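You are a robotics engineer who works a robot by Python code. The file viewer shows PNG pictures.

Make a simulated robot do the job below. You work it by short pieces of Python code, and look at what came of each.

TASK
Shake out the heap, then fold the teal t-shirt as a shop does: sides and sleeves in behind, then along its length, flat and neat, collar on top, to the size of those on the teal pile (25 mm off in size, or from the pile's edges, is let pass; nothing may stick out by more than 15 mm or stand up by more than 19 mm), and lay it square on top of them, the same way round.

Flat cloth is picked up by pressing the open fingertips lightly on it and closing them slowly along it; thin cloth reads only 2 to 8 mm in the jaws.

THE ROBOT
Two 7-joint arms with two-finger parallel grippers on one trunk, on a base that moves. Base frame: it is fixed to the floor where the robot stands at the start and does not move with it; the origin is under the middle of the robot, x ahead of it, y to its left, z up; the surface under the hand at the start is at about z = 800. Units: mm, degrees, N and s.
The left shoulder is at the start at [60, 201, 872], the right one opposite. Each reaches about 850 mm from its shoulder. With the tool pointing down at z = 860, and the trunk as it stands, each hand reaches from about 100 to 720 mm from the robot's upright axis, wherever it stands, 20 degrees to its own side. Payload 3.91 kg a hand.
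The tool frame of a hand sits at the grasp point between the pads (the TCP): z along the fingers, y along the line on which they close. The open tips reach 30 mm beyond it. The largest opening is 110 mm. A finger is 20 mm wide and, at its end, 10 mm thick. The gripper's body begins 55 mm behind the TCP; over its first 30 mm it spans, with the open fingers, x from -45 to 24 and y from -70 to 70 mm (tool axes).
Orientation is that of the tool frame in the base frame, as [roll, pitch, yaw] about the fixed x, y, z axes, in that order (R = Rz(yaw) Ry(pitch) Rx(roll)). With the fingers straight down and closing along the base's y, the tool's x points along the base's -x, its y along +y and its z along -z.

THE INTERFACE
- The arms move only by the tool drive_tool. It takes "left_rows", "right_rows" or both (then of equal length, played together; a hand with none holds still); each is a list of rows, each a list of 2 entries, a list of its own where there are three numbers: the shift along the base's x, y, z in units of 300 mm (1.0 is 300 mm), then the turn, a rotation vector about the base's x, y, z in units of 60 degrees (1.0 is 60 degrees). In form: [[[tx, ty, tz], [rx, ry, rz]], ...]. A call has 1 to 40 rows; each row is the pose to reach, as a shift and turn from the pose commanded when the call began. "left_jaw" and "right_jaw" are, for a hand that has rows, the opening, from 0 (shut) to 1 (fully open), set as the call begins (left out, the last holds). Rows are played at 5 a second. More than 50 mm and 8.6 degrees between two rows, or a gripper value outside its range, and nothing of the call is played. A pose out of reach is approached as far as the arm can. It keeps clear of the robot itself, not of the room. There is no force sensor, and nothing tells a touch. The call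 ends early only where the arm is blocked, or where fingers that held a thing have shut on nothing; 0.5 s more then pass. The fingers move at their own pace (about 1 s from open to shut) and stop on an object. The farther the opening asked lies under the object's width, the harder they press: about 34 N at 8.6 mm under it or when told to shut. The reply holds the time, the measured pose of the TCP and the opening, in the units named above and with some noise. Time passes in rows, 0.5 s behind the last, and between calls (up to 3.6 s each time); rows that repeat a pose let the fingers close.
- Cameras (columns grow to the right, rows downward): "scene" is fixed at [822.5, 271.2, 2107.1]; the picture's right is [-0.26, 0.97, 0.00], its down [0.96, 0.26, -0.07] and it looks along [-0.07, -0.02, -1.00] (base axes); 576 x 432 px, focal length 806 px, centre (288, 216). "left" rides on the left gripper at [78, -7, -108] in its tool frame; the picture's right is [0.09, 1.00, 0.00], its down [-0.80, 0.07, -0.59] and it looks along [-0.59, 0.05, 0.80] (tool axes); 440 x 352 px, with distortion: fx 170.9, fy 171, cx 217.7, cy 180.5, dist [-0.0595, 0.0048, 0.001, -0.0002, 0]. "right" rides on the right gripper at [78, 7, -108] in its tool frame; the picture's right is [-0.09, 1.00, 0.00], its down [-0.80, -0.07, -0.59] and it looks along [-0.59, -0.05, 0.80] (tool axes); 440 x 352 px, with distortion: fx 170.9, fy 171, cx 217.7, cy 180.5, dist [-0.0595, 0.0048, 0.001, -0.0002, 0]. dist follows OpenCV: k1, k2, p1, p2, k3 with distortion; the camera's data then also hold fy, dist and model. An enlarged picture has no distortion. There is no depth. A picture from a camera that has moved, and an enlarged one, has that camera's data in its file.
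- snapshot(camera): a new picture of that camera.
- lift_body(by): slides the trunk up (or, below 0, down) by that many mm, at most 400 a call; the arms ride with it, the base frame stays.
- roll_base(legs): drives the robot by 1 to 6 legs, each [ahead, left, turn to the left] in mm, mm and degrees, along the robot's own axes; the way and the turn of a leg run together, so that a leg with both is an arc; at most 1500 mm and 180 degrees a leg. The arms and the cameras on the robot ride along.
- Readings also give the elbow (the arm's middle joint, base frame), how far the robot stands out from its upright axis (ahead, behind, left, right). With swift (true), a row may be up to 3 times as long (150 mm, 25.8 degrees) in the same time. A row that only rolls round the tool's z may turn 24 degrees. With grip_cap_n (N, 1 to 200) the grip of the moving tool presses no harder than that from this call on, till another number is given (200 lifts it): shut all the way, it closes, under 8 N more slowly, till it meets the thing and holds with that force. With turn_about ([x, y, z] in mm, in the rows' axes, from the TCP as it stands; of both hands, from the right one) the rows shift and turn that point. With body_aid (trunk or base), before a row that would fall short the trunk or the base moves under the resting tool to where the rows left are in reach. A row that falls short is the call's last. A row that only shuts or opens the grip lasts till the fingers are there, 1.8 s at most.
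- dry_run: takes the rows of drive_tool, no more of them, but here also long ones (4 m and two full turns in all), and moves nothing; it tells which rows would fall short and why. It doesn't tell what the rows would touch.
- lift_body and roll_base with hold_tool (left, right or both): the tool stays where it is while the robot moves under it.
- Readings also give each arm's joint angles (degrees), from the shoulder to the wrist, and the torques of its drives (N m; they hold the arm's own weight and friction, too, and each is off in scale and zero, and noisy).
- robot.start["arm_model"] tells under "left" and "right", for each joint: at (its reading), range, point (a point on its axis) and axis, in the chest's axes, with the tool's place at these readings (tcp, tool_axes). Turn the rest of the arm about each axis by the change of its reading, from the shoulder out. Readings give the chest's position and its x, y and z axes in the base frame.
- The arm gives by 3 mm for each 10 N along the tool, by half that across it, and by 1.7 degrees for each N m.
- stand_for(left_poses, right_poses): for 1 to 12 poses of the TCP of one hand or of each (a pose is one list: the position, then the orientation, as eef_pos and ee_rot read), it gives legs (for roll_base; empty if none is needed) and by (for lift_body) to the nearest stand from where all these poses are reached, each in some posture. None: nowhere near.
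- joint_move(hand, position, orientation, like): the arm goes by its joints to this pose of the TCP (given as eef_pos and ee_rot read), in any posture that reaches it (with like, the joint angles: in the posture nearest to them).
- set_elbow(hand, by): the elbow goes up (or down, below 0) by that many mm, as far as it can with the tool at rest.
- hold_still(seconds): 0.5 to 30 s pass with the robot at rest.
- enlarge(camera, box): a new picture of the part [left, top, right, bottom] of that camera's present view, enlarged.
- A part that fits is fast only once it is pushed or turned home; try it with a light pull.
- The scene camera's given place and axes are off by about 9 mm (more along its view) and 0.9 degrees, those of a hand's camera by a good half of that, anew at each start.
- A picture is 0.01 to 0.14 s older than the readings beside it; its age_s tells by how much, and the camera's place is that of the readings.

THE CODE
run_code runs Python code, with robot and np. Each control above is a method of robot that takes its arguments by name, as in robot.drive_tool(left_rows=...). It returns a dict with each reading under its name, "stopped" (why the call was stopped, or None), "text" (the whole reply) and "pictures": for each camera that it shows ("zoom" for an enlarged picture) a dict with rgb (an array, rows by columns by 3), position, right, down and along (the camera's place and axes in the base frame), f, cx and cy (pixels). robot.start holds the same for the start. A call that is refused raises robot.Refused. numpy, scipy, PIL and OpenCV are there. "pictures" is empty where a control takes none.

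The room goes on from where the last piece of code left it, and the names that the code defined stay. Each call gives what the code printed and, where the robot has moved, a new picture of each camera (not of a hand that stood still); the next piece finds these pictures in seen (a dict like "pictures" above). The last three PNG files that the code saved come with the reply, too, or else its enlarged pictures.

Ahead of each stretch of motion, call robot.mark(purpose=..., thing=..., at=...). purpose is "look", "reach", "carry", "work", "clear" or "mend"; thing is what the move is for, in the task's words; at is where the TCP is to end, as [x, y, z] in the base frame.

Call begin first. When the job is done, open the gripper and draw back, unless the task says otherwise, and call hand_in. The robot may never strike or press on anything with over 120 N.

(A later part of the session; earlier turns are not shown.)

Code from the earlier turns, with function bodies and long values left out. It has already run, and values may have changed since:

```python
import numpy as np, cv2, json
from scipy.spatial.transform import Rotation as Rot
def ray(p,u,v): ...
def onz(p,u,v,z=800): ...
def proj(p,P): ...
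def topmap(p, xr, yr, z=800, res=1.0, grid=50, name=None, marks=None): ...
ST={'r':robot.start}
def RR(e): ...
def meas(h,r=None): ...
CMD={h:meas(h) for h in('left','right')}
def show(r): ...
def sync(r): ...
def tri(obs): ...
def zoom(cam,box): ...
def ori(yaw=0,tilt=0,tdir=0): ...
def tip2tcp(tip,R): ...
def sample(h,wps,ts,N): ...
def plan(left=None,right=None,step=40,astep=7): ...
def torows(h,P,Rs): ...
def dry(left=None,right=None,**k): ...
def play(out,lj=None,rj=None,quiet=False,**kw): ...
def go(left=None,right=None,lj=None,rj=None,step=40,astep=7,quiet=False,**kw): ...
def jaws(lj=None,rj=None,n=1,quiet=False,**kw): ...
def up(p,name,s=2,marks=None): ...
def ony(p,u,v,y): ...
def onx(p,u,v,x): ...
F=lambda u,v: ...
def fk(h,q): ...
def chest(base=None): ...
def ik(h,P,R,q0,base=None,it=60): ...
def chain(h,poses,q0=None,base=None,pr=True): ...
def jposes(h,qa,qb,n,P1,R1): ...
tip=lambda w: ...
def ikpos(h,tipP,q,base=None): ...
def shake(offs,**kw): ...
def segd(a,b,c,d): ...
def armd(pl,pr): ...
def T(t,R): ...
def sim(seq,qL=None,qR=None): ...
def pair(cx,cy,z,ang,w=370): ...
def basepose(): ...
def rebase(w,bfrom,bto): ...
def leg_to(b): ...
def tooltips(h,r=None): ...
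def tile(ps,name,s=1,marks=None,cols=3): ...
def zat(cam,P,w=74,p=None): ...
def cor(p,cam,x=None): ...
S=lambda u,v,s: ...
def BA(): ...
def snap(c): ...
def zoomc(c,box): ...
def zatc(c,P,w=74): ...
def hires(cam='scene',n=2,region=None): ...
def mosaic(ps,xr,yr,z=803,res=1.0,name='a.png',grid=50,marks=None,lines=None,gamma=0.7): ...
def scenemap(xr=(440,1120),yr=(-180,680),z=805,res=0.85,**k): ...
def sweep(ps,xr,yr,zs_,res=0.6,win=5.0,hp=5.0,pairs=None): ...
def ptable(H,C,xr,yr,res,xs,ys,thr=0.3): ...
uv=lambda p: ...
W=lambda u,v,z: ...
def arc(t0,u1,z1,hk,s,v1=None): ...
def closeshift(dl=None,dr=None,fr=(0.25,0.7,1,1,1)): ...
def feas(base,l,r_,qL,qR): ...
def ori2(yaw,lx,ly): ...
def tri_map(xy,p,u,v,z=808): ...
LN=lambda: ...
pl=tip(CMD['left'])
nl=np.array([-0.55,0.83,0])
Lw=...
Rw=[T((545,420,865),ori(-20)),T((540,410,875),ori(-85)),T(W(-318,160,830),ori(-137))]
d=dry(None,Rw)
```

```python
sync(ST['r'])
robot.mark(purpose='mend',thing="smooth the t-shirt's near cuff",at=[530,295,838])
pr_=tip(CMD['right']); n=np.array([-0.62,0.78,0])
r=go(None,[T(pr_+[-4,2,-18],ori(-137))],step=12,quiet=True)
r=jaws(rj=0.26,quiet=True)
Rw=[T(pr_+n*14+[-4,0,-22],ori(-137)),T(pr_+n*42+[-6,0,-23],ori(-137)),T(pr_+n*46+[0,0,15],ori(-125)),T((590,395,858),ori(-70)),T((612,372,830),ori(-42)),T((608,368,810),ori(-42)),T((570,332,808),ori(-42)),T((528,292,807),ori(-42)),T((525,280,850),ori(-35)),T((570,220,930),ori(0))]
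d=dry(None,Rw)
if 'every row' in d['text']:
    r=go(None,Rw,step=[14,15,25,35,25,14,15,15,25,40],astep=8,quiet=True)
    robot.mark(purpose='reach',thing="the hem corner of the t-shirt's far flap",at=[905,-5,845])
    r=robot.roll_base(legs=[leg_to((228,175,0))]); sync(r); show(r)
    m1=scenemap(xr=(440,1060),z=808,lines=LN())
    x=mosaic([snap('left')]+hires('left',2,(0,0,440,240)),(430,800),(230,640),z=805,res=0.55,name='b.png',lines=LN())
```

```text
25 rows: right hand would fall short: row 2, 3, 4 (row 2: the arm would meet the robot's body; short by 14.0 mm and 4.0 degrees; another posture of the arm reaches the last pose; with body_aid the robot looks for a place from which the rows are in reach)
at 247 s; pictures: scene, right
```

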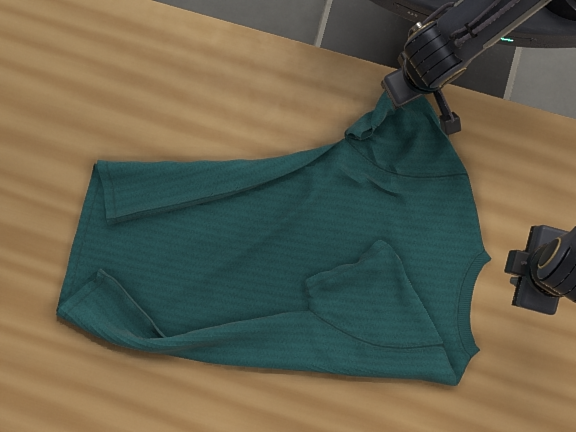

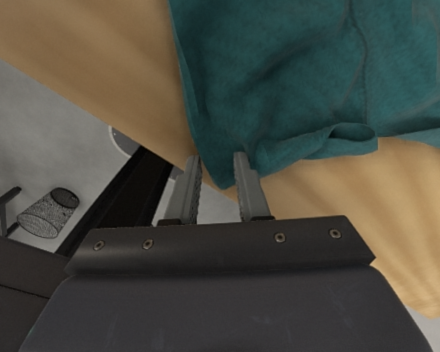

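```python
g=snap('right'); print(onz(g,[345,375,300,260],[124,128,135,158],822).round())
pr_=tip(CMD['right'])
Rw=[T(pr_+[4,0,40],ori(-130)),T((570,385,862),ori(-80)),T((602,368,832),ori(-42)),T((598,364,809),ori(-42)),T((562,330,808),ori(-42)),T((528,296,807),ori(-42)),T((528,285,850),ori(-35)),T((570,220,930),ori(0))]
d=dry(None,Rw)
if 'every row' in d['text']:
    r=go(None,Rw,step=[25,35,25,14,15,15,25,40],astep=8,quiet=True)
    robot.mark(purpose='reach',thing="the hem corner of the t-shirt's far flap",at=[905,-5,845])
    r=robot.roll_base(legs=[leg_to((228,175,0))]); sync(r); show(r)
    m1=scenemap(xr=(440,1060),z=808,lines=LN())
    x=mosaic([snap('left')]+hires('left',2,(0,0,440,240)),(430,800),(230,640),z=805,res=0.55,name='b.png',lines=LN())
```

```text
[[583. 347. 822.]
 [597. 325. 822.]
 [557. 366. 822.]
 [524. 375. 822.]]
23 rows: every row is in reach
t 254.7 stopped None base [226.3, 175.3, -0.1] chest z 1133.0 out [560.0, 290.0, 290.0, 300.0]
  left [732.9, 341.1, 959.9] [-179.9, 0.0, 89.7] w 24.3 q [-13.7, 43.9, -11.4, 93.3, -16.8, 46.4, -73.0] tq [-4.91, -13.76, 1.15, -4.42, 0.01, 0.01, -0.03] elb [515.0, 408.0, 1381.0] err [0. 0. 0.]
  right [564.9, -39.7, 960.5] [-179.9, -0.1, 179.4] w 28.4 q [-59.6, 62.1, -81.9, 129.5, 60.7, 49.1, -57.5] tq [-2.83, -8.27, -2.87, -2.93, -0.08, -0.04, 0.07] elb [438.0, 161.0, 1370.0] err [0. 0. 0.]
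at 255 s; pictures: scene, right, left, a.png, b.png
```

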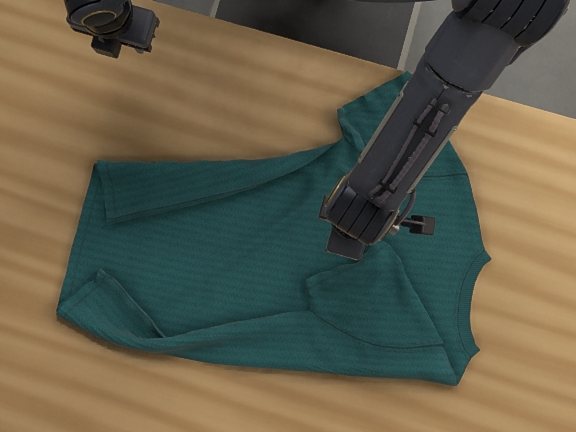

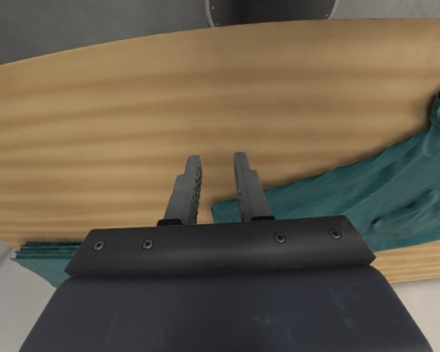

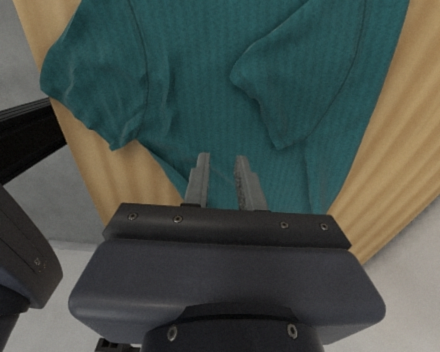

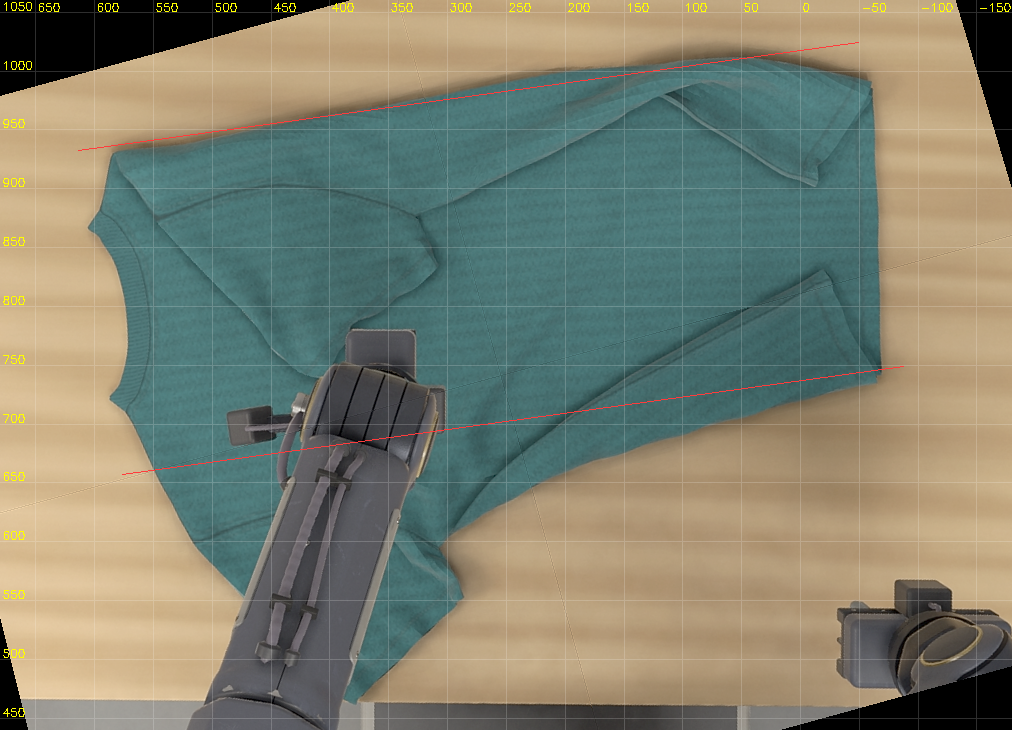

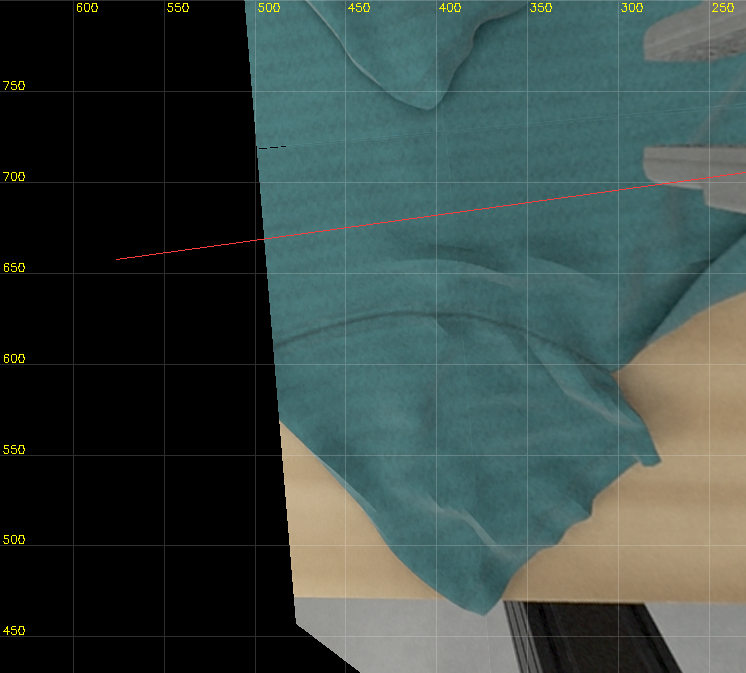

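```python
raw=scenemap(lines=LN())
pr=snap('right'); pl=snap('left'); up(pr,'b.png',2); up(pl,'c.png',2)
show(ST['r'])
```

```text
t 254.7 stopped None base [226.3, 175.3, -0.1] chest z 1133.0 out [560.0, 290.0, 290.0, 300.0]
  left [732.9, 341.1, 959.9] [-179.9, 0.0, 89.7] w 24.3 q [-13.7, 43.9, -11.4, 93.3, -16.8, 46.4, -73.0] tq [-4.91, -13.76, 1.15, -4.42, 0.01, 0.01, -0.03] elb [515.0, 408.0, 1381.0] err [0. 0. 0.]
  right [564.9, -39.7, 960.5] [-179.9, -0.1, 179.4] w 28.4 q [-59.6, 62.1, -81.9, 129.5, 60.7, 49.1, -57.5] tq [-2.83, -8.27, -2.87, -2.93, -0.08, -0.04, 0.07] elb [438.0, 161.0, 1370.0] err [0. 0. 0.]
at 255 s; pictures: a.png, b.png, c.png
```

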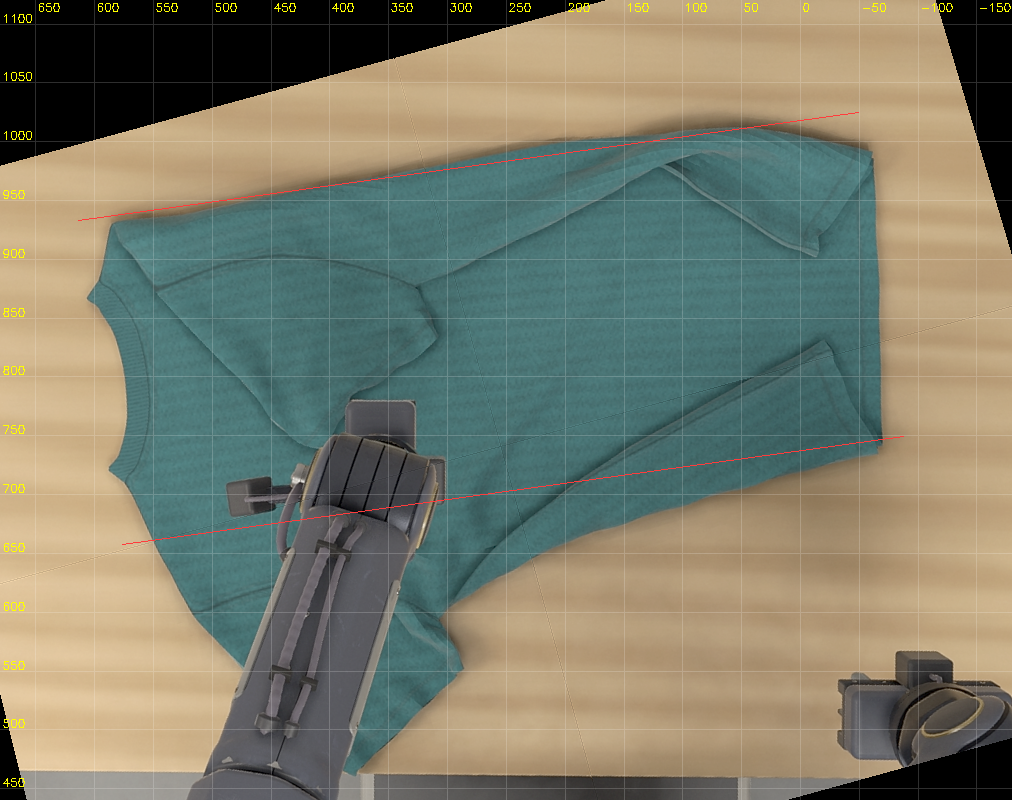

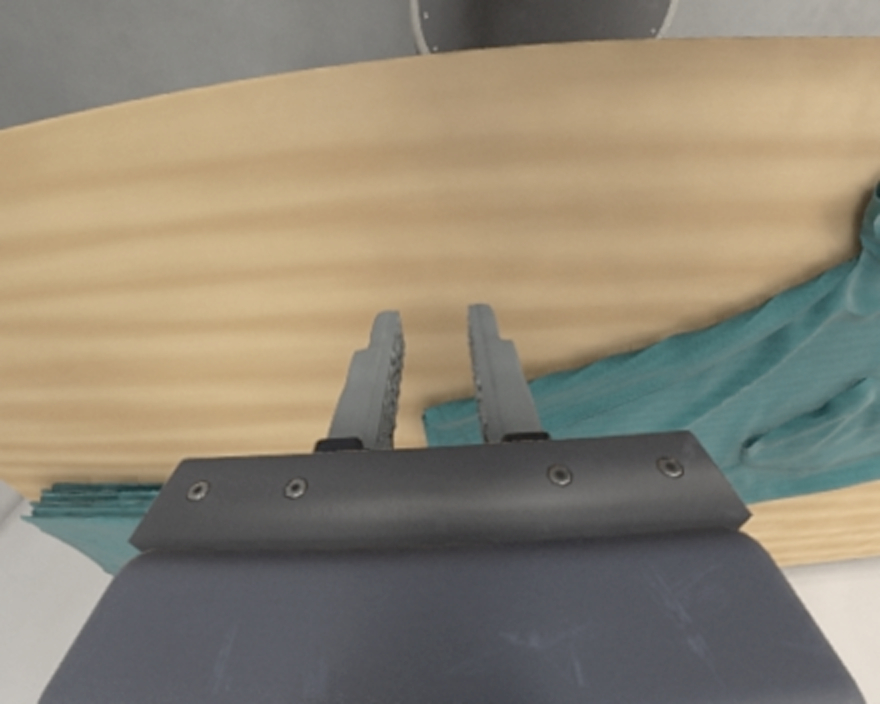

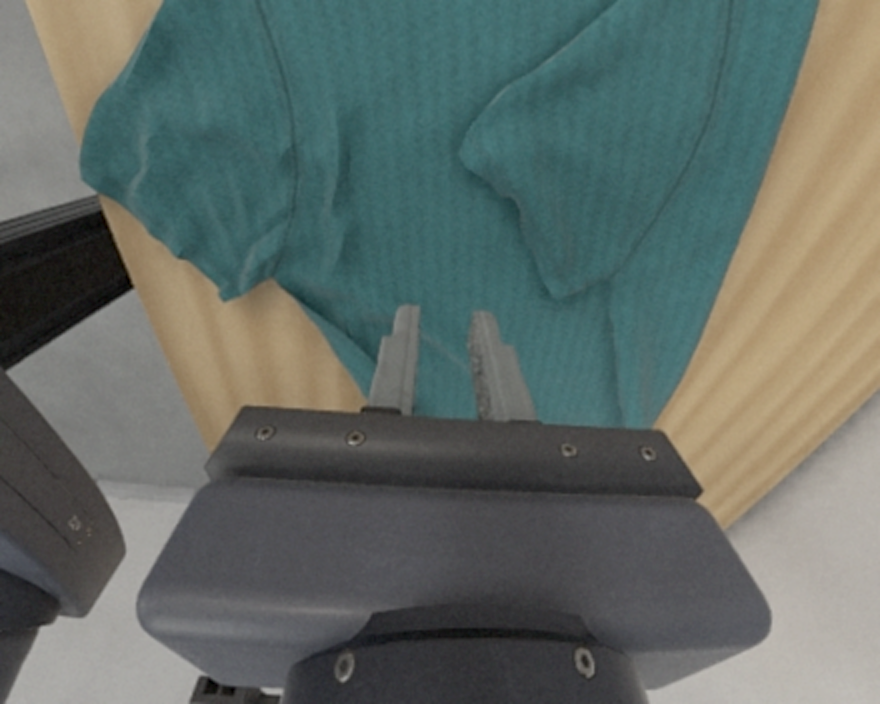

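```python
p1=zatc('scene',(940,40,805),110)
mosaic([p1],(820,1060),(-100,190),807,0.3,name='a.png',grid=25)
p2=zatc('right',(920,30,810),80); up(p2,'b.png',2)
print(p2['position'])
```

```text
[ 485.98777678  -32.62524281 1059.84231298]
at 255 s; pictures: a.png, b.png
```

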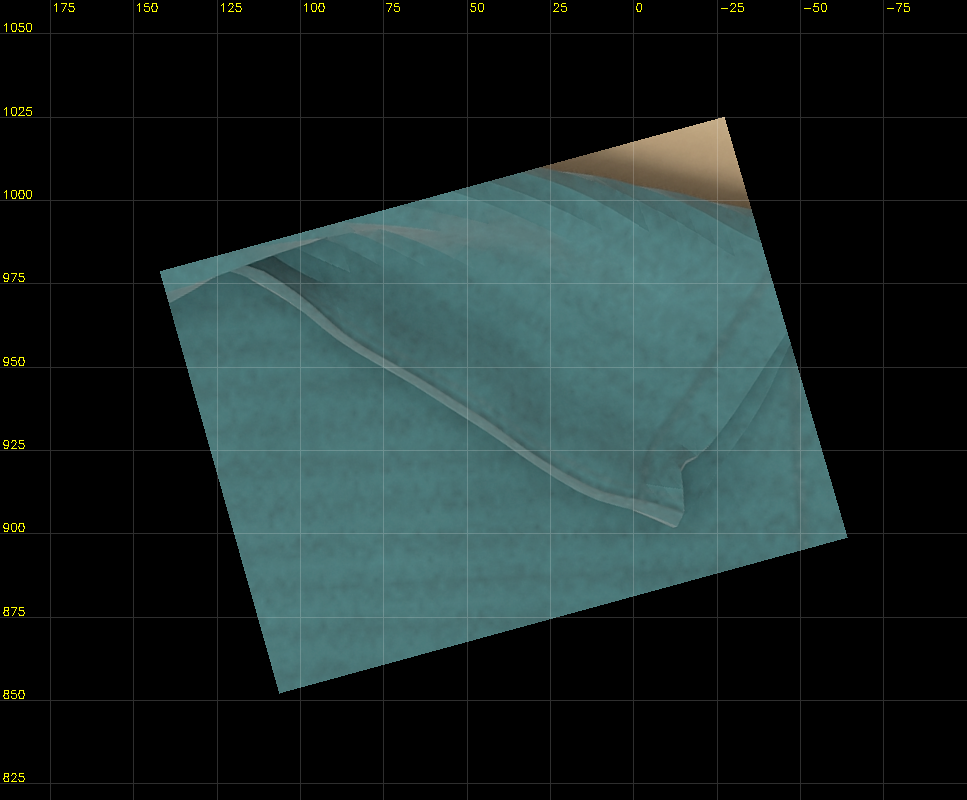

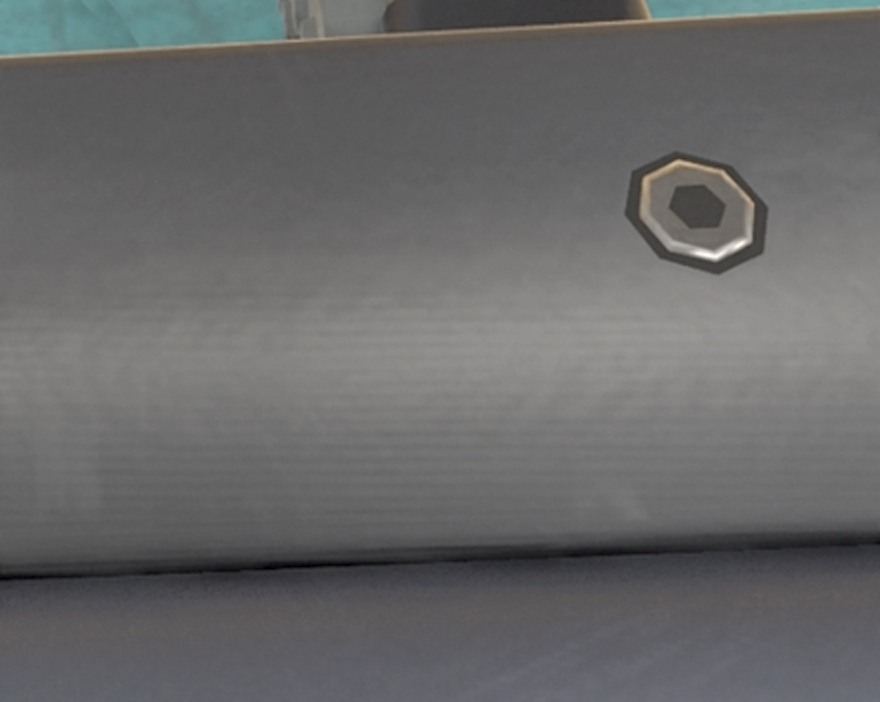

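```python
for lean in (0,12):
    R0=ori(-29,lean,-10); R1=ori(0,lean,-10)
    dry(None,[T((925,-11,880),R0),T((925,-11,809),R0),T((915,-40,835),R1),T((912,-58,812),R1)])
```

```text
23 rows: every row is in reach
23 rows: every row is in reach
at 255 s; pictures: scene
```

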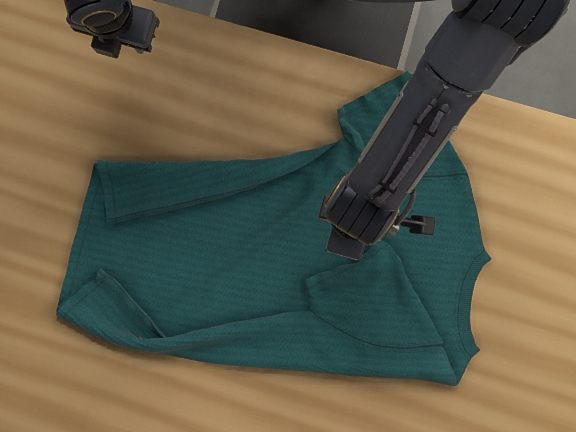

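```python
R0=ori(-29)
robot.mark(purpose='reach',thing='teal t-shirt: hem corner of far flap',at=[925,-11,839])
go(None,[T((800,-20,900),ori(-20)),T((925,-11,862),R0)],rj=0.36)
pr=snap('right'); up(pr,'b.png',2,marks=[(903,-13,811),(925,-11,809)])
ps=[zatc('scene',(940,40,805),110)]
z1=zatc('right',(925,10,810),120); up(z1,'c.png',2,marks=[(903,-13,811),(925,-11,809)])
mosaic([pr],(820,1060),(-100,190),809,0.3,name='a.png',grid=25)
```

```text
t 257.9 stopped None base [226.2, 175.5, -0.1] chest z 1132.9 out [740.0, 290.0, 290.0, 290.0]
  left [733.0, 341.4, 959.8] [-179.9, 0.0, 89.7] w 24.3 q [-13.8, 43.7, -11.5, 93.5, -16.9, 46.4, -73.0] tq [-4.79, -13.35, 1.14, -4.39, 0.05, 0.04, -0.02] elb [514.0, 408.0, 1382.0] err [ 0.1  0.3 -0.1]
  right [924.4, -11.3, 891.5] [-179.9, 0.2, 151.2] w 39.4 q [-12.0, 90.9, -77.6, 25.0, 59.1, 79.8, 19.1] tq [-7.03, -20.29, -1.81, -3.68, 0.0, -0.07, 0.05] elb [618.0, 41.0, 1152.0] err [-0.6 -0.3 -0.5]
at 258 s; pictures: scene, right, b.png, c.png, a.png
```

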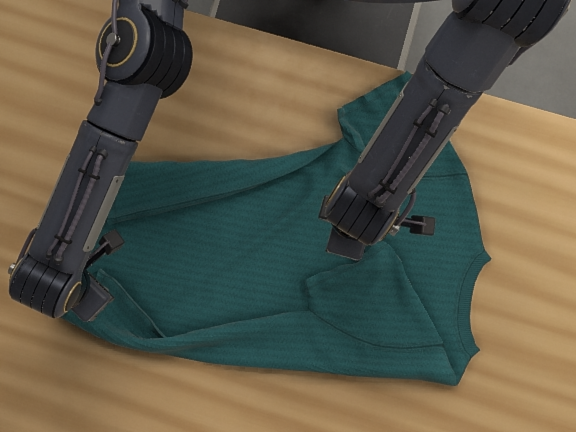

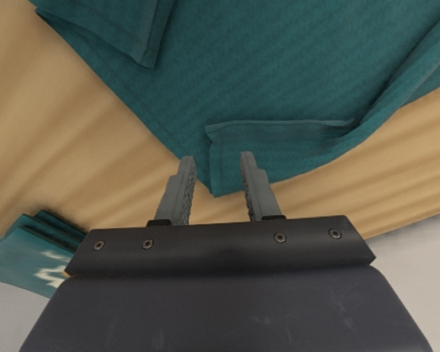

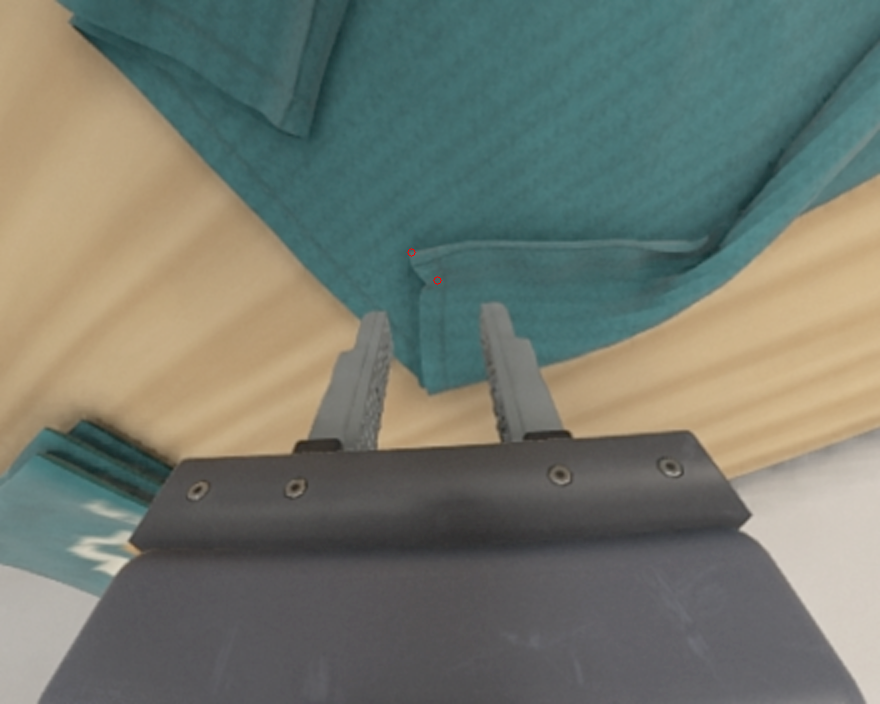

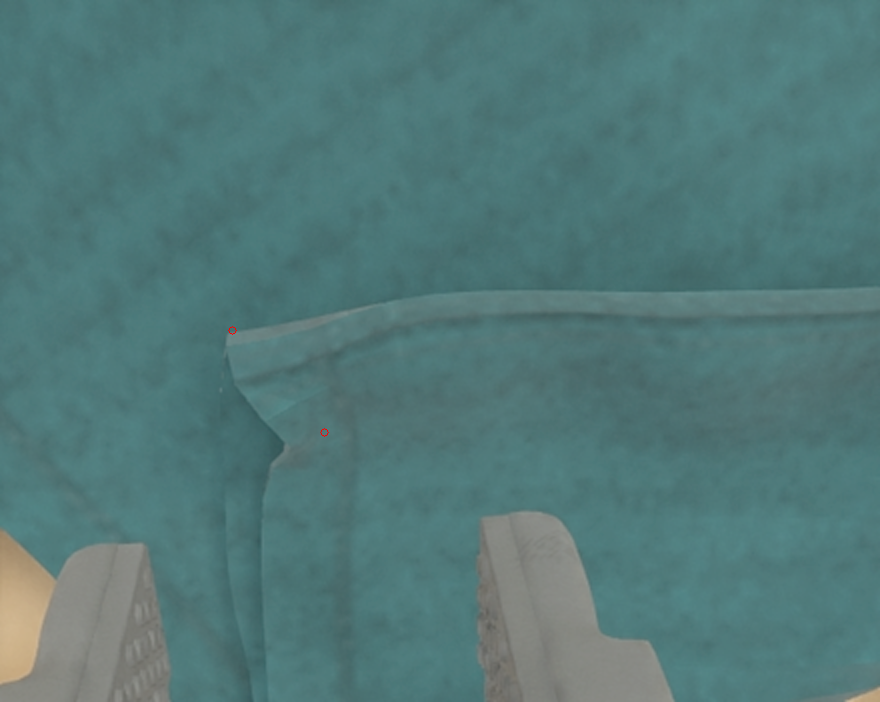

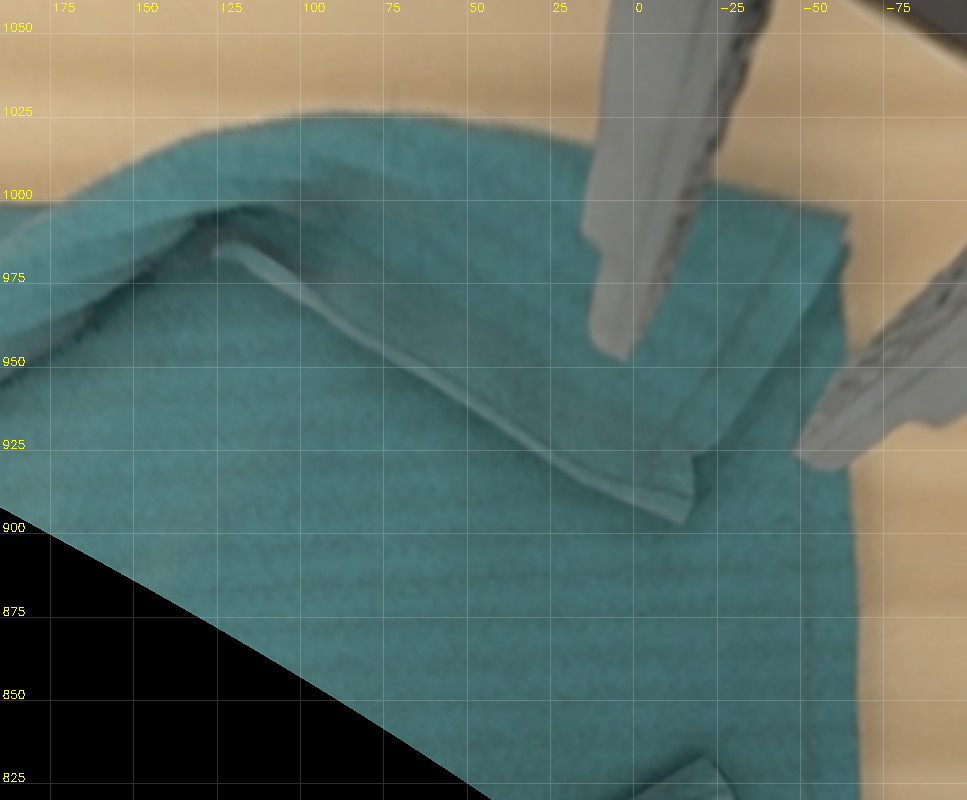

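```python
go(None,[T((921,-11,830),R0),T((921,-11,808),R0)],step=[30,12],quiet=True)
n=np.array([0.485,0.875,0])
closeshift(None,n*6)
z1=zatc('right',(925,-10,815),120); up(z1,'c.png',2)
```

```text
t 259.9 stopped None base [226.2, 175.5, -0.1] chest z 1132.9 out [740.0, 290.0, 290.0, 290.0]
  left [733.0, 341.5, 959.8] [-179.9, 0.0, 89.7] w 24.3 q [-13.8, 43.7, -11.5, 93.5, -16.9, 46.4, -73.0] tq [-4.76, -13.38, 1.01, -4.57, 0.06, 0.04, -0.05] elb [514.0, 408.0, 1382.0] err [ 0.1  0.4 -0.1]
  right [923.6, -5.7, 839.0] [-179.9, 0.2, 150.9] w 2.6 q [-8.8, 95.6, -75.8, 20.7, 58.3, 76.1, 21.8] tq [-6.44, -19.12, -1.64, -3.27, -0.15, -0.05, 0.03] elb [620.0, 33.0, 1120.0] err [-0.3  0.1  1. ]
at 260 s; pictures: scene, right, c.png
```

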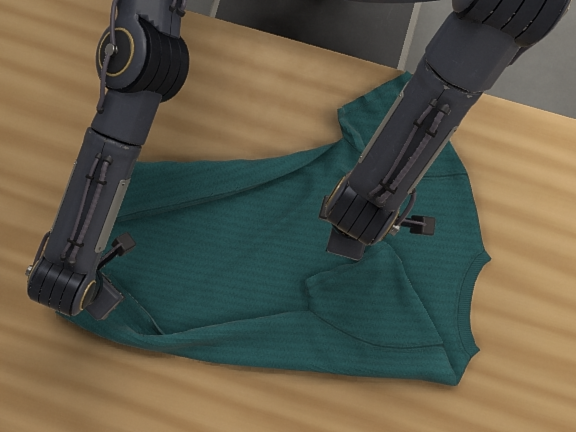

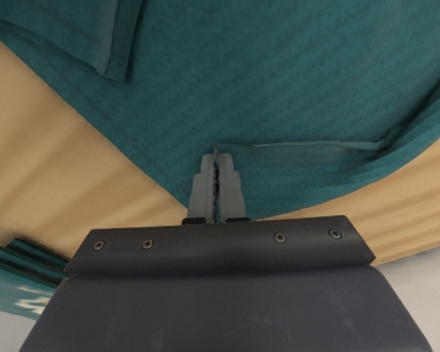

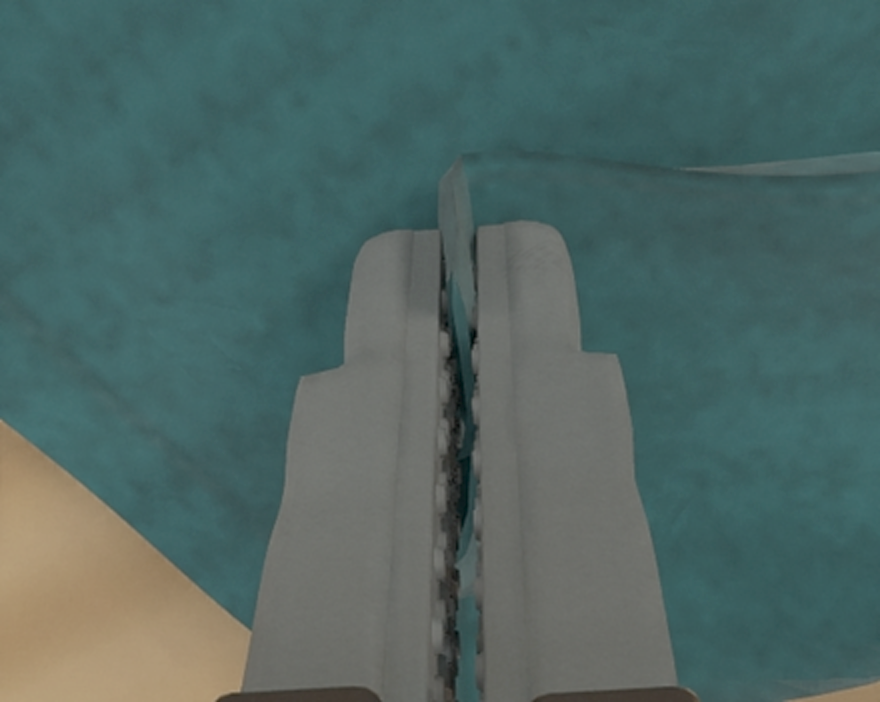

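```python
robot.mark(purpose='mend',thing='teal t-shirt: hem corner of far flap',at=[913,-40,845])
go(None,[T((921,-14,822),ori(-22)),T((913,-40,816),ori(0))],step=12,astep=5)
pr=snap('right'); up(pr,'b.png',2)
raw=scenemap(lines=LN())
```

```text
t 261.6 stopped None base [226.2, 175.5, -0.1] chest z 1133.0 out [730.0, 290.0, 290.0, 290.0]
  left [733.0, 341.4, 959.8] [-179.9, -0.1, 89.7] w 24.3 q [-14.1, 43.8, -12.0, 93.5, -16.4, 46.3, -73.3] tq [-4.8, -13.6, 1.0, -4.31, 0.04, 0.05, -0.03] elb [514.0, 407.0, 1382.0] err [ 0.1  0.3 -0.1]
  right [912.4, -40.3, 845.9] [179.9, -0.1, 179.7] w 2.6 q [-10.1, 92.8, -74.7, 29.9, 58.4, 74.1, -14.4] tq [-7.21, -20.03, -1.98, -3.86, -0.07, -0.05, 0.01] elb [619.0, 35.0, 1138.0] err [-0.6 -0.3 -0.1]
at 262 s; pictures: scene, right, b.png, a.png
```

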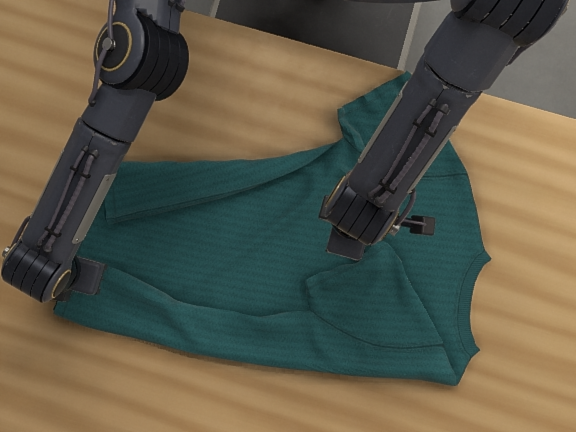

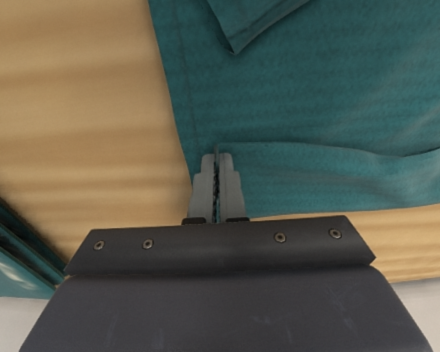

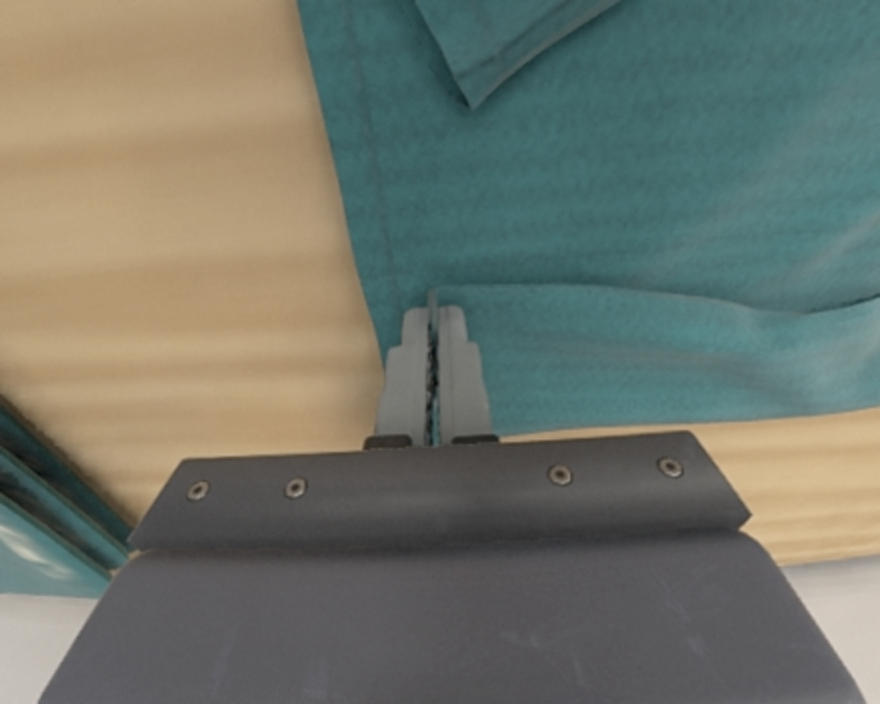

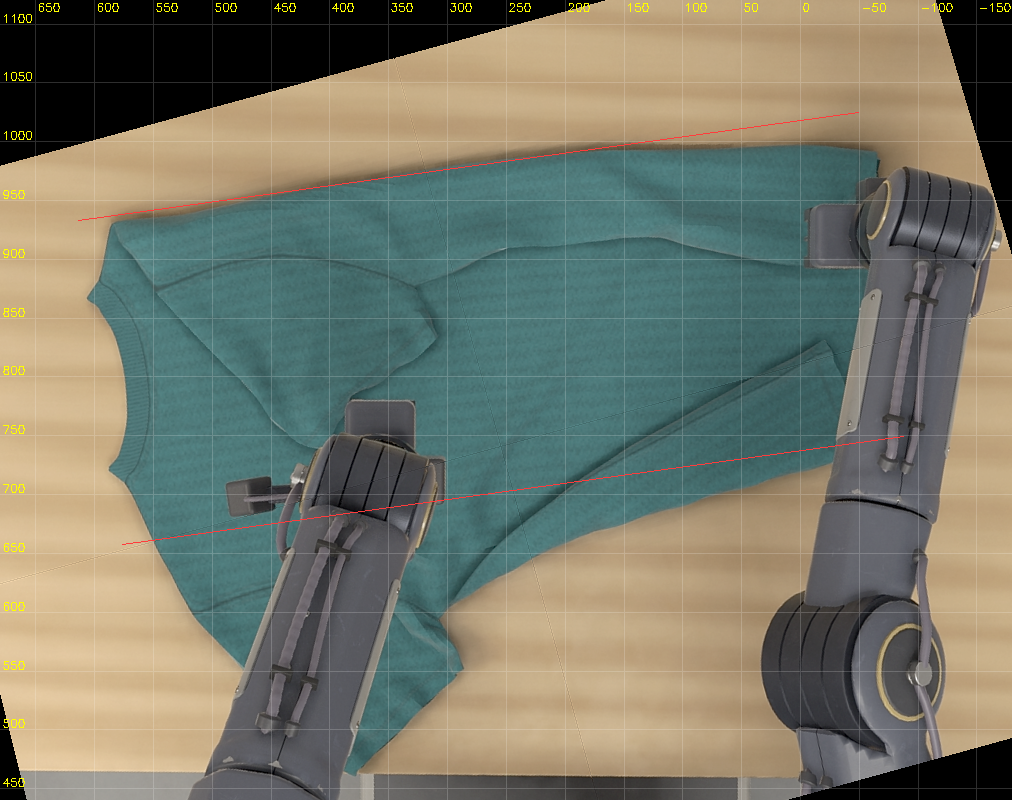

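```python
go(None,[T((914,-46,812),ori(0))],step=8,quiet=True)
robot.mark(purpose='clear',thing='teal t-shirt: hem corner of far flap',at=[914,-95,870])
R1=ori(0)
out={'right':(np.array([CMD['right'][0]+np.array([0,-12*f,0]) for f in (0.2,0.6,1)]),Rot.concatenate([R1]*3))}
play(out,None,0.25,quiet=True)
go(None,[T((914,-90,811),R1),T((905,-98,840),R1)],step=[12,20],quiet=True)
robot.mark(purpose='reach',thing='teal t-shirt: near side (sleeve and hem corner)',at=[812,-20,890])
go([T((520,420,900),ori(-135))],[T((812,-25,865),ori(25))],lj=0.4,rj=0.36)
pr=snap('right'); up(pr,'b.png',2)
pl=snap('left'); up(pl,'c.png',2)
raw=scenemap(lines=LN())
```

```text
t 267.7 stopped None base [226.2, 175.5, -0.1] chest z 1133.2 out [640.0, 290.0, 370.0, 300.0]
  left [519.4, 420.2, 930.4] [179.8, -0.1, 45.1] w 44.3 q [-2.9, 23.2, -14.3, 138.2, -43.3, 20.7, -104.1] tq [-2.67, -7.14, 0.85, -1.84, 0.08, 0.04, -0.03] elb [420.0, 477.0, 1428.0] err [-0.6  0.2  0.4]
  right [811.1, -24.4, 894.9] [-179.9, -0.2, -155.3] w 39.6 q [-31.7, 81.6, -71.4, 72.9, 58.4, 63.5, -56.3] tq [-5.5, -16.12, -4.39, -3.64, -0.05, -0.07, 0.03] elb [571.0, 122.0, 1240.0] err [-0.9  0.6 -0.1]
at 268 s; pictures: scene, right, left, b.png, c.png, a.png
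```

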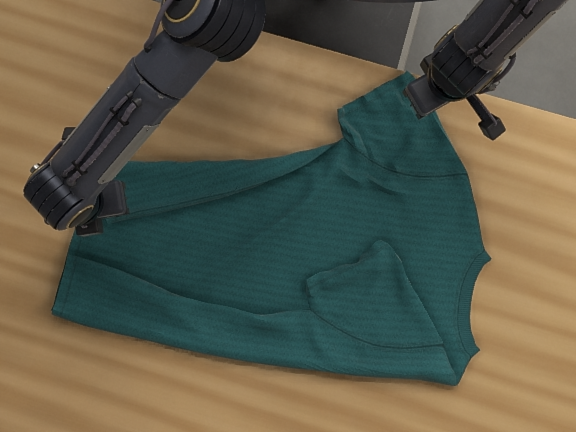

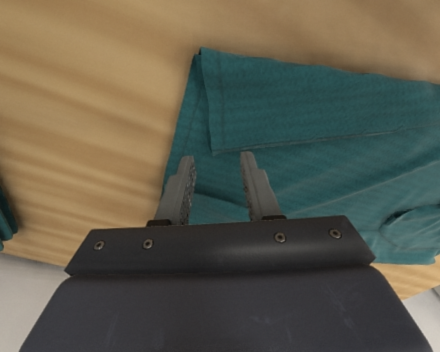

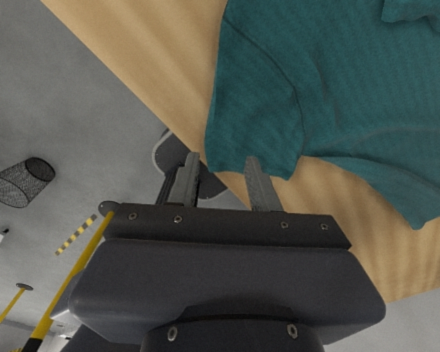

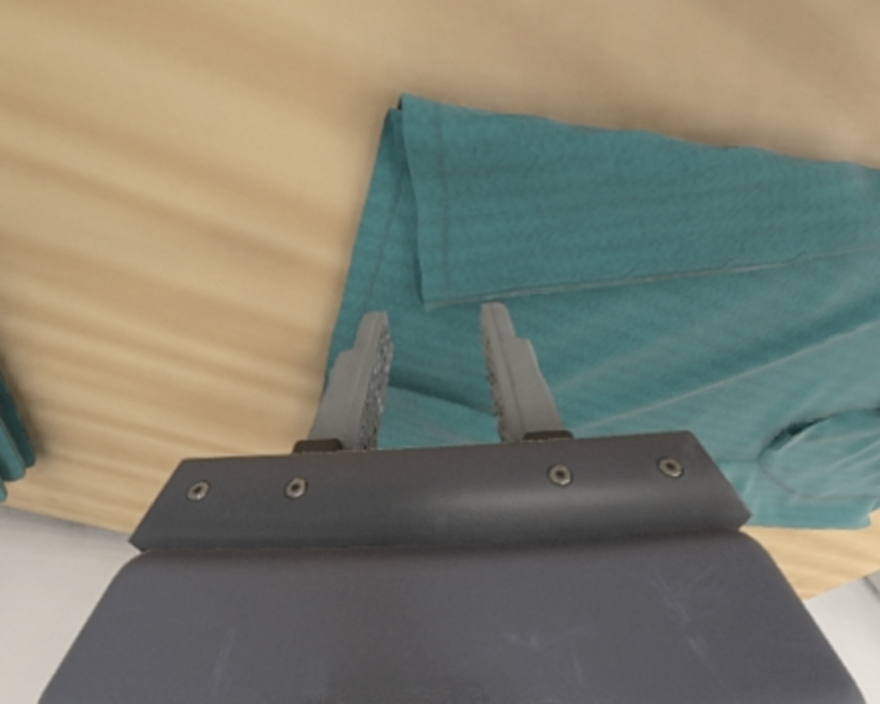

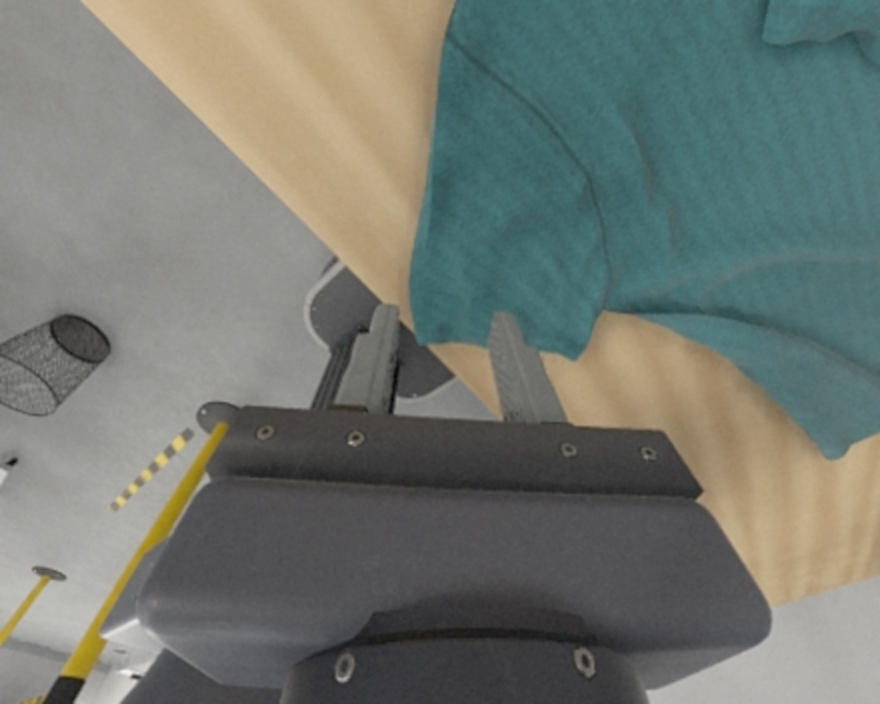

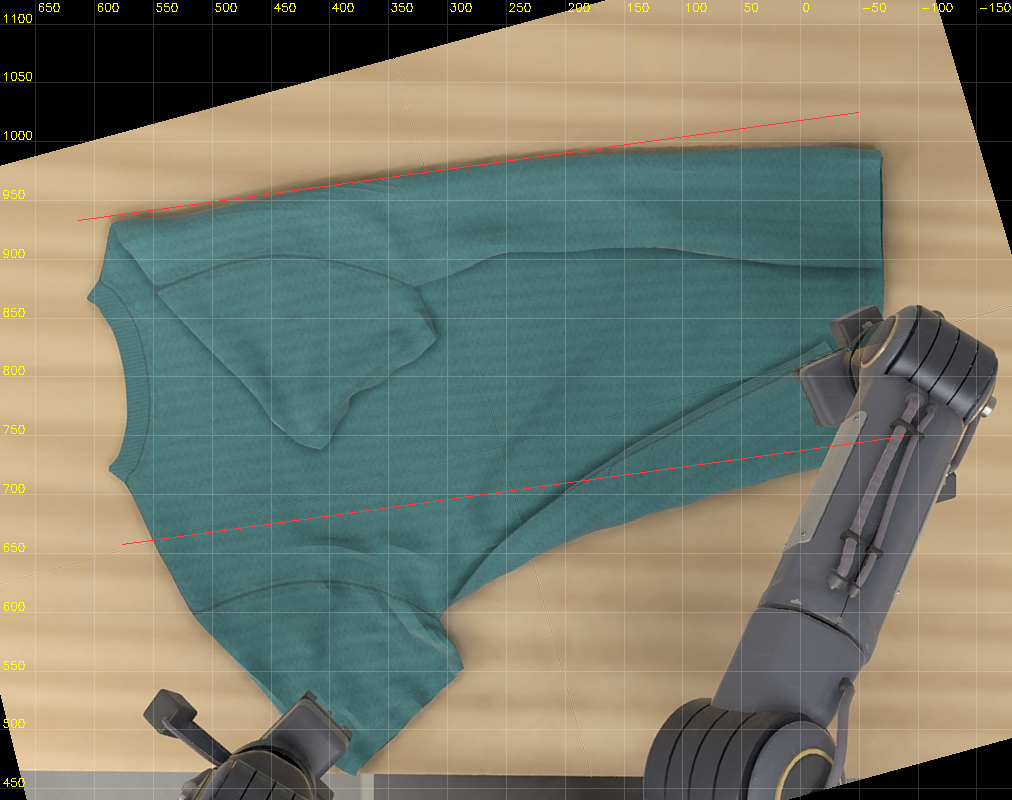

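```python
mosaic([pr],(700,900),(-110,110),810,0.25,name='a.png',grid=25,marks=[(807,-17.6)])
zl=zatc('left',(520,380,803),150)
mosaic([pl,zl],(430,680),(240,540),803,0.32,name='b.png',grid=25,marks=[(495,393.5)])
zs1=zatc('scene',(800,400,810),150); zl2=zatc('left',(790,400,810),120)
mosaic([zs1],(680,940),(260,560),812,0.32,name='c.png',grid=25)
```

```text
at 268 s; pictures: a.png, b.png, c.png
```

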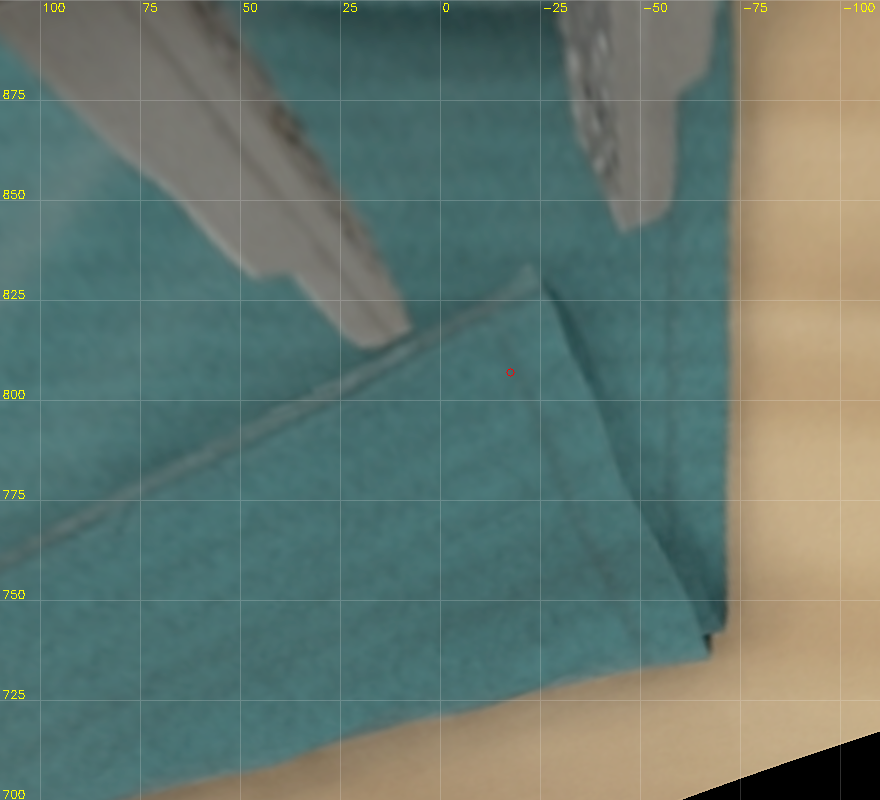

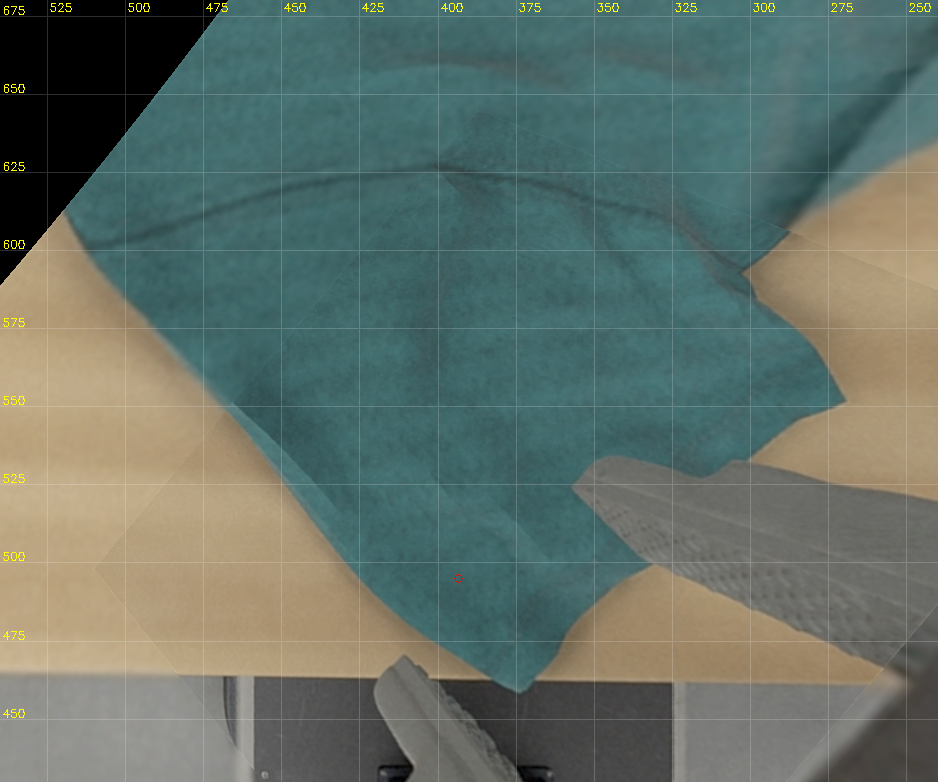

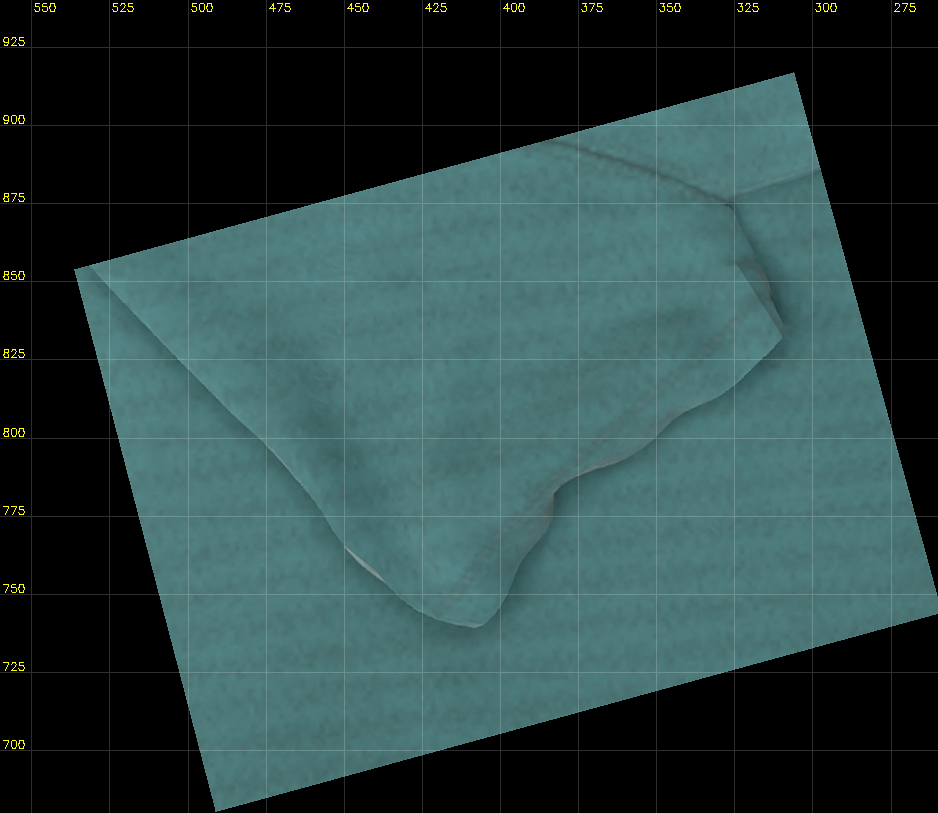

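```python
zr2=zatc('right',(790,400,810),50)
xr=(700,900);yr=(280,500)
H,C=sweep([zs1,zl2],xr,yr,np.arange(798,846,1.5))
ptable(H,C,xr,yr,0.6,range(885,705,-15),range(490,285,-15))
up(zl2,'a.png',2); up(zr2,'b.png',2)
```

```text
x\y    490   475   460   445   430   415   400   385   370   355   340   325   310   295
 885     .     .     .     .     .     .     .     .     .     .     .     .     .     .
 870     .     .     .     .     .     .     .     .     .     .     .     .     .     .
 855     .     .     .     .     .     .     .     .     .     .     .     .     .     .
 840     .     .     .     .     .     .     .     .     .     .     .     .     .     .
 825     .     .     .     .     .     .     .     .     .     .     .     .     .     .
 810     .     .     .     .     .     .     .     .     .     .     .   798   798     .
 795     .     .     .     .     .     .     .   798     .   800   800   800   812   800
 780     .     .     .     .     .     .   798     .   828   800   800   800   800   800
 765     .     .     .     .     .     .     .     .   798   814   814   816   814   813
 750     .     .     .     .     .     .   843   831   798   798   816   798   814     .
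 735     .     .     .     .     .   798   798   798   798   831   816   844   832   798
 720     .     .     .     .   800   800   818   800   800   819   798     .     .     .
at 268 s; pictures: a.png, b.png
```

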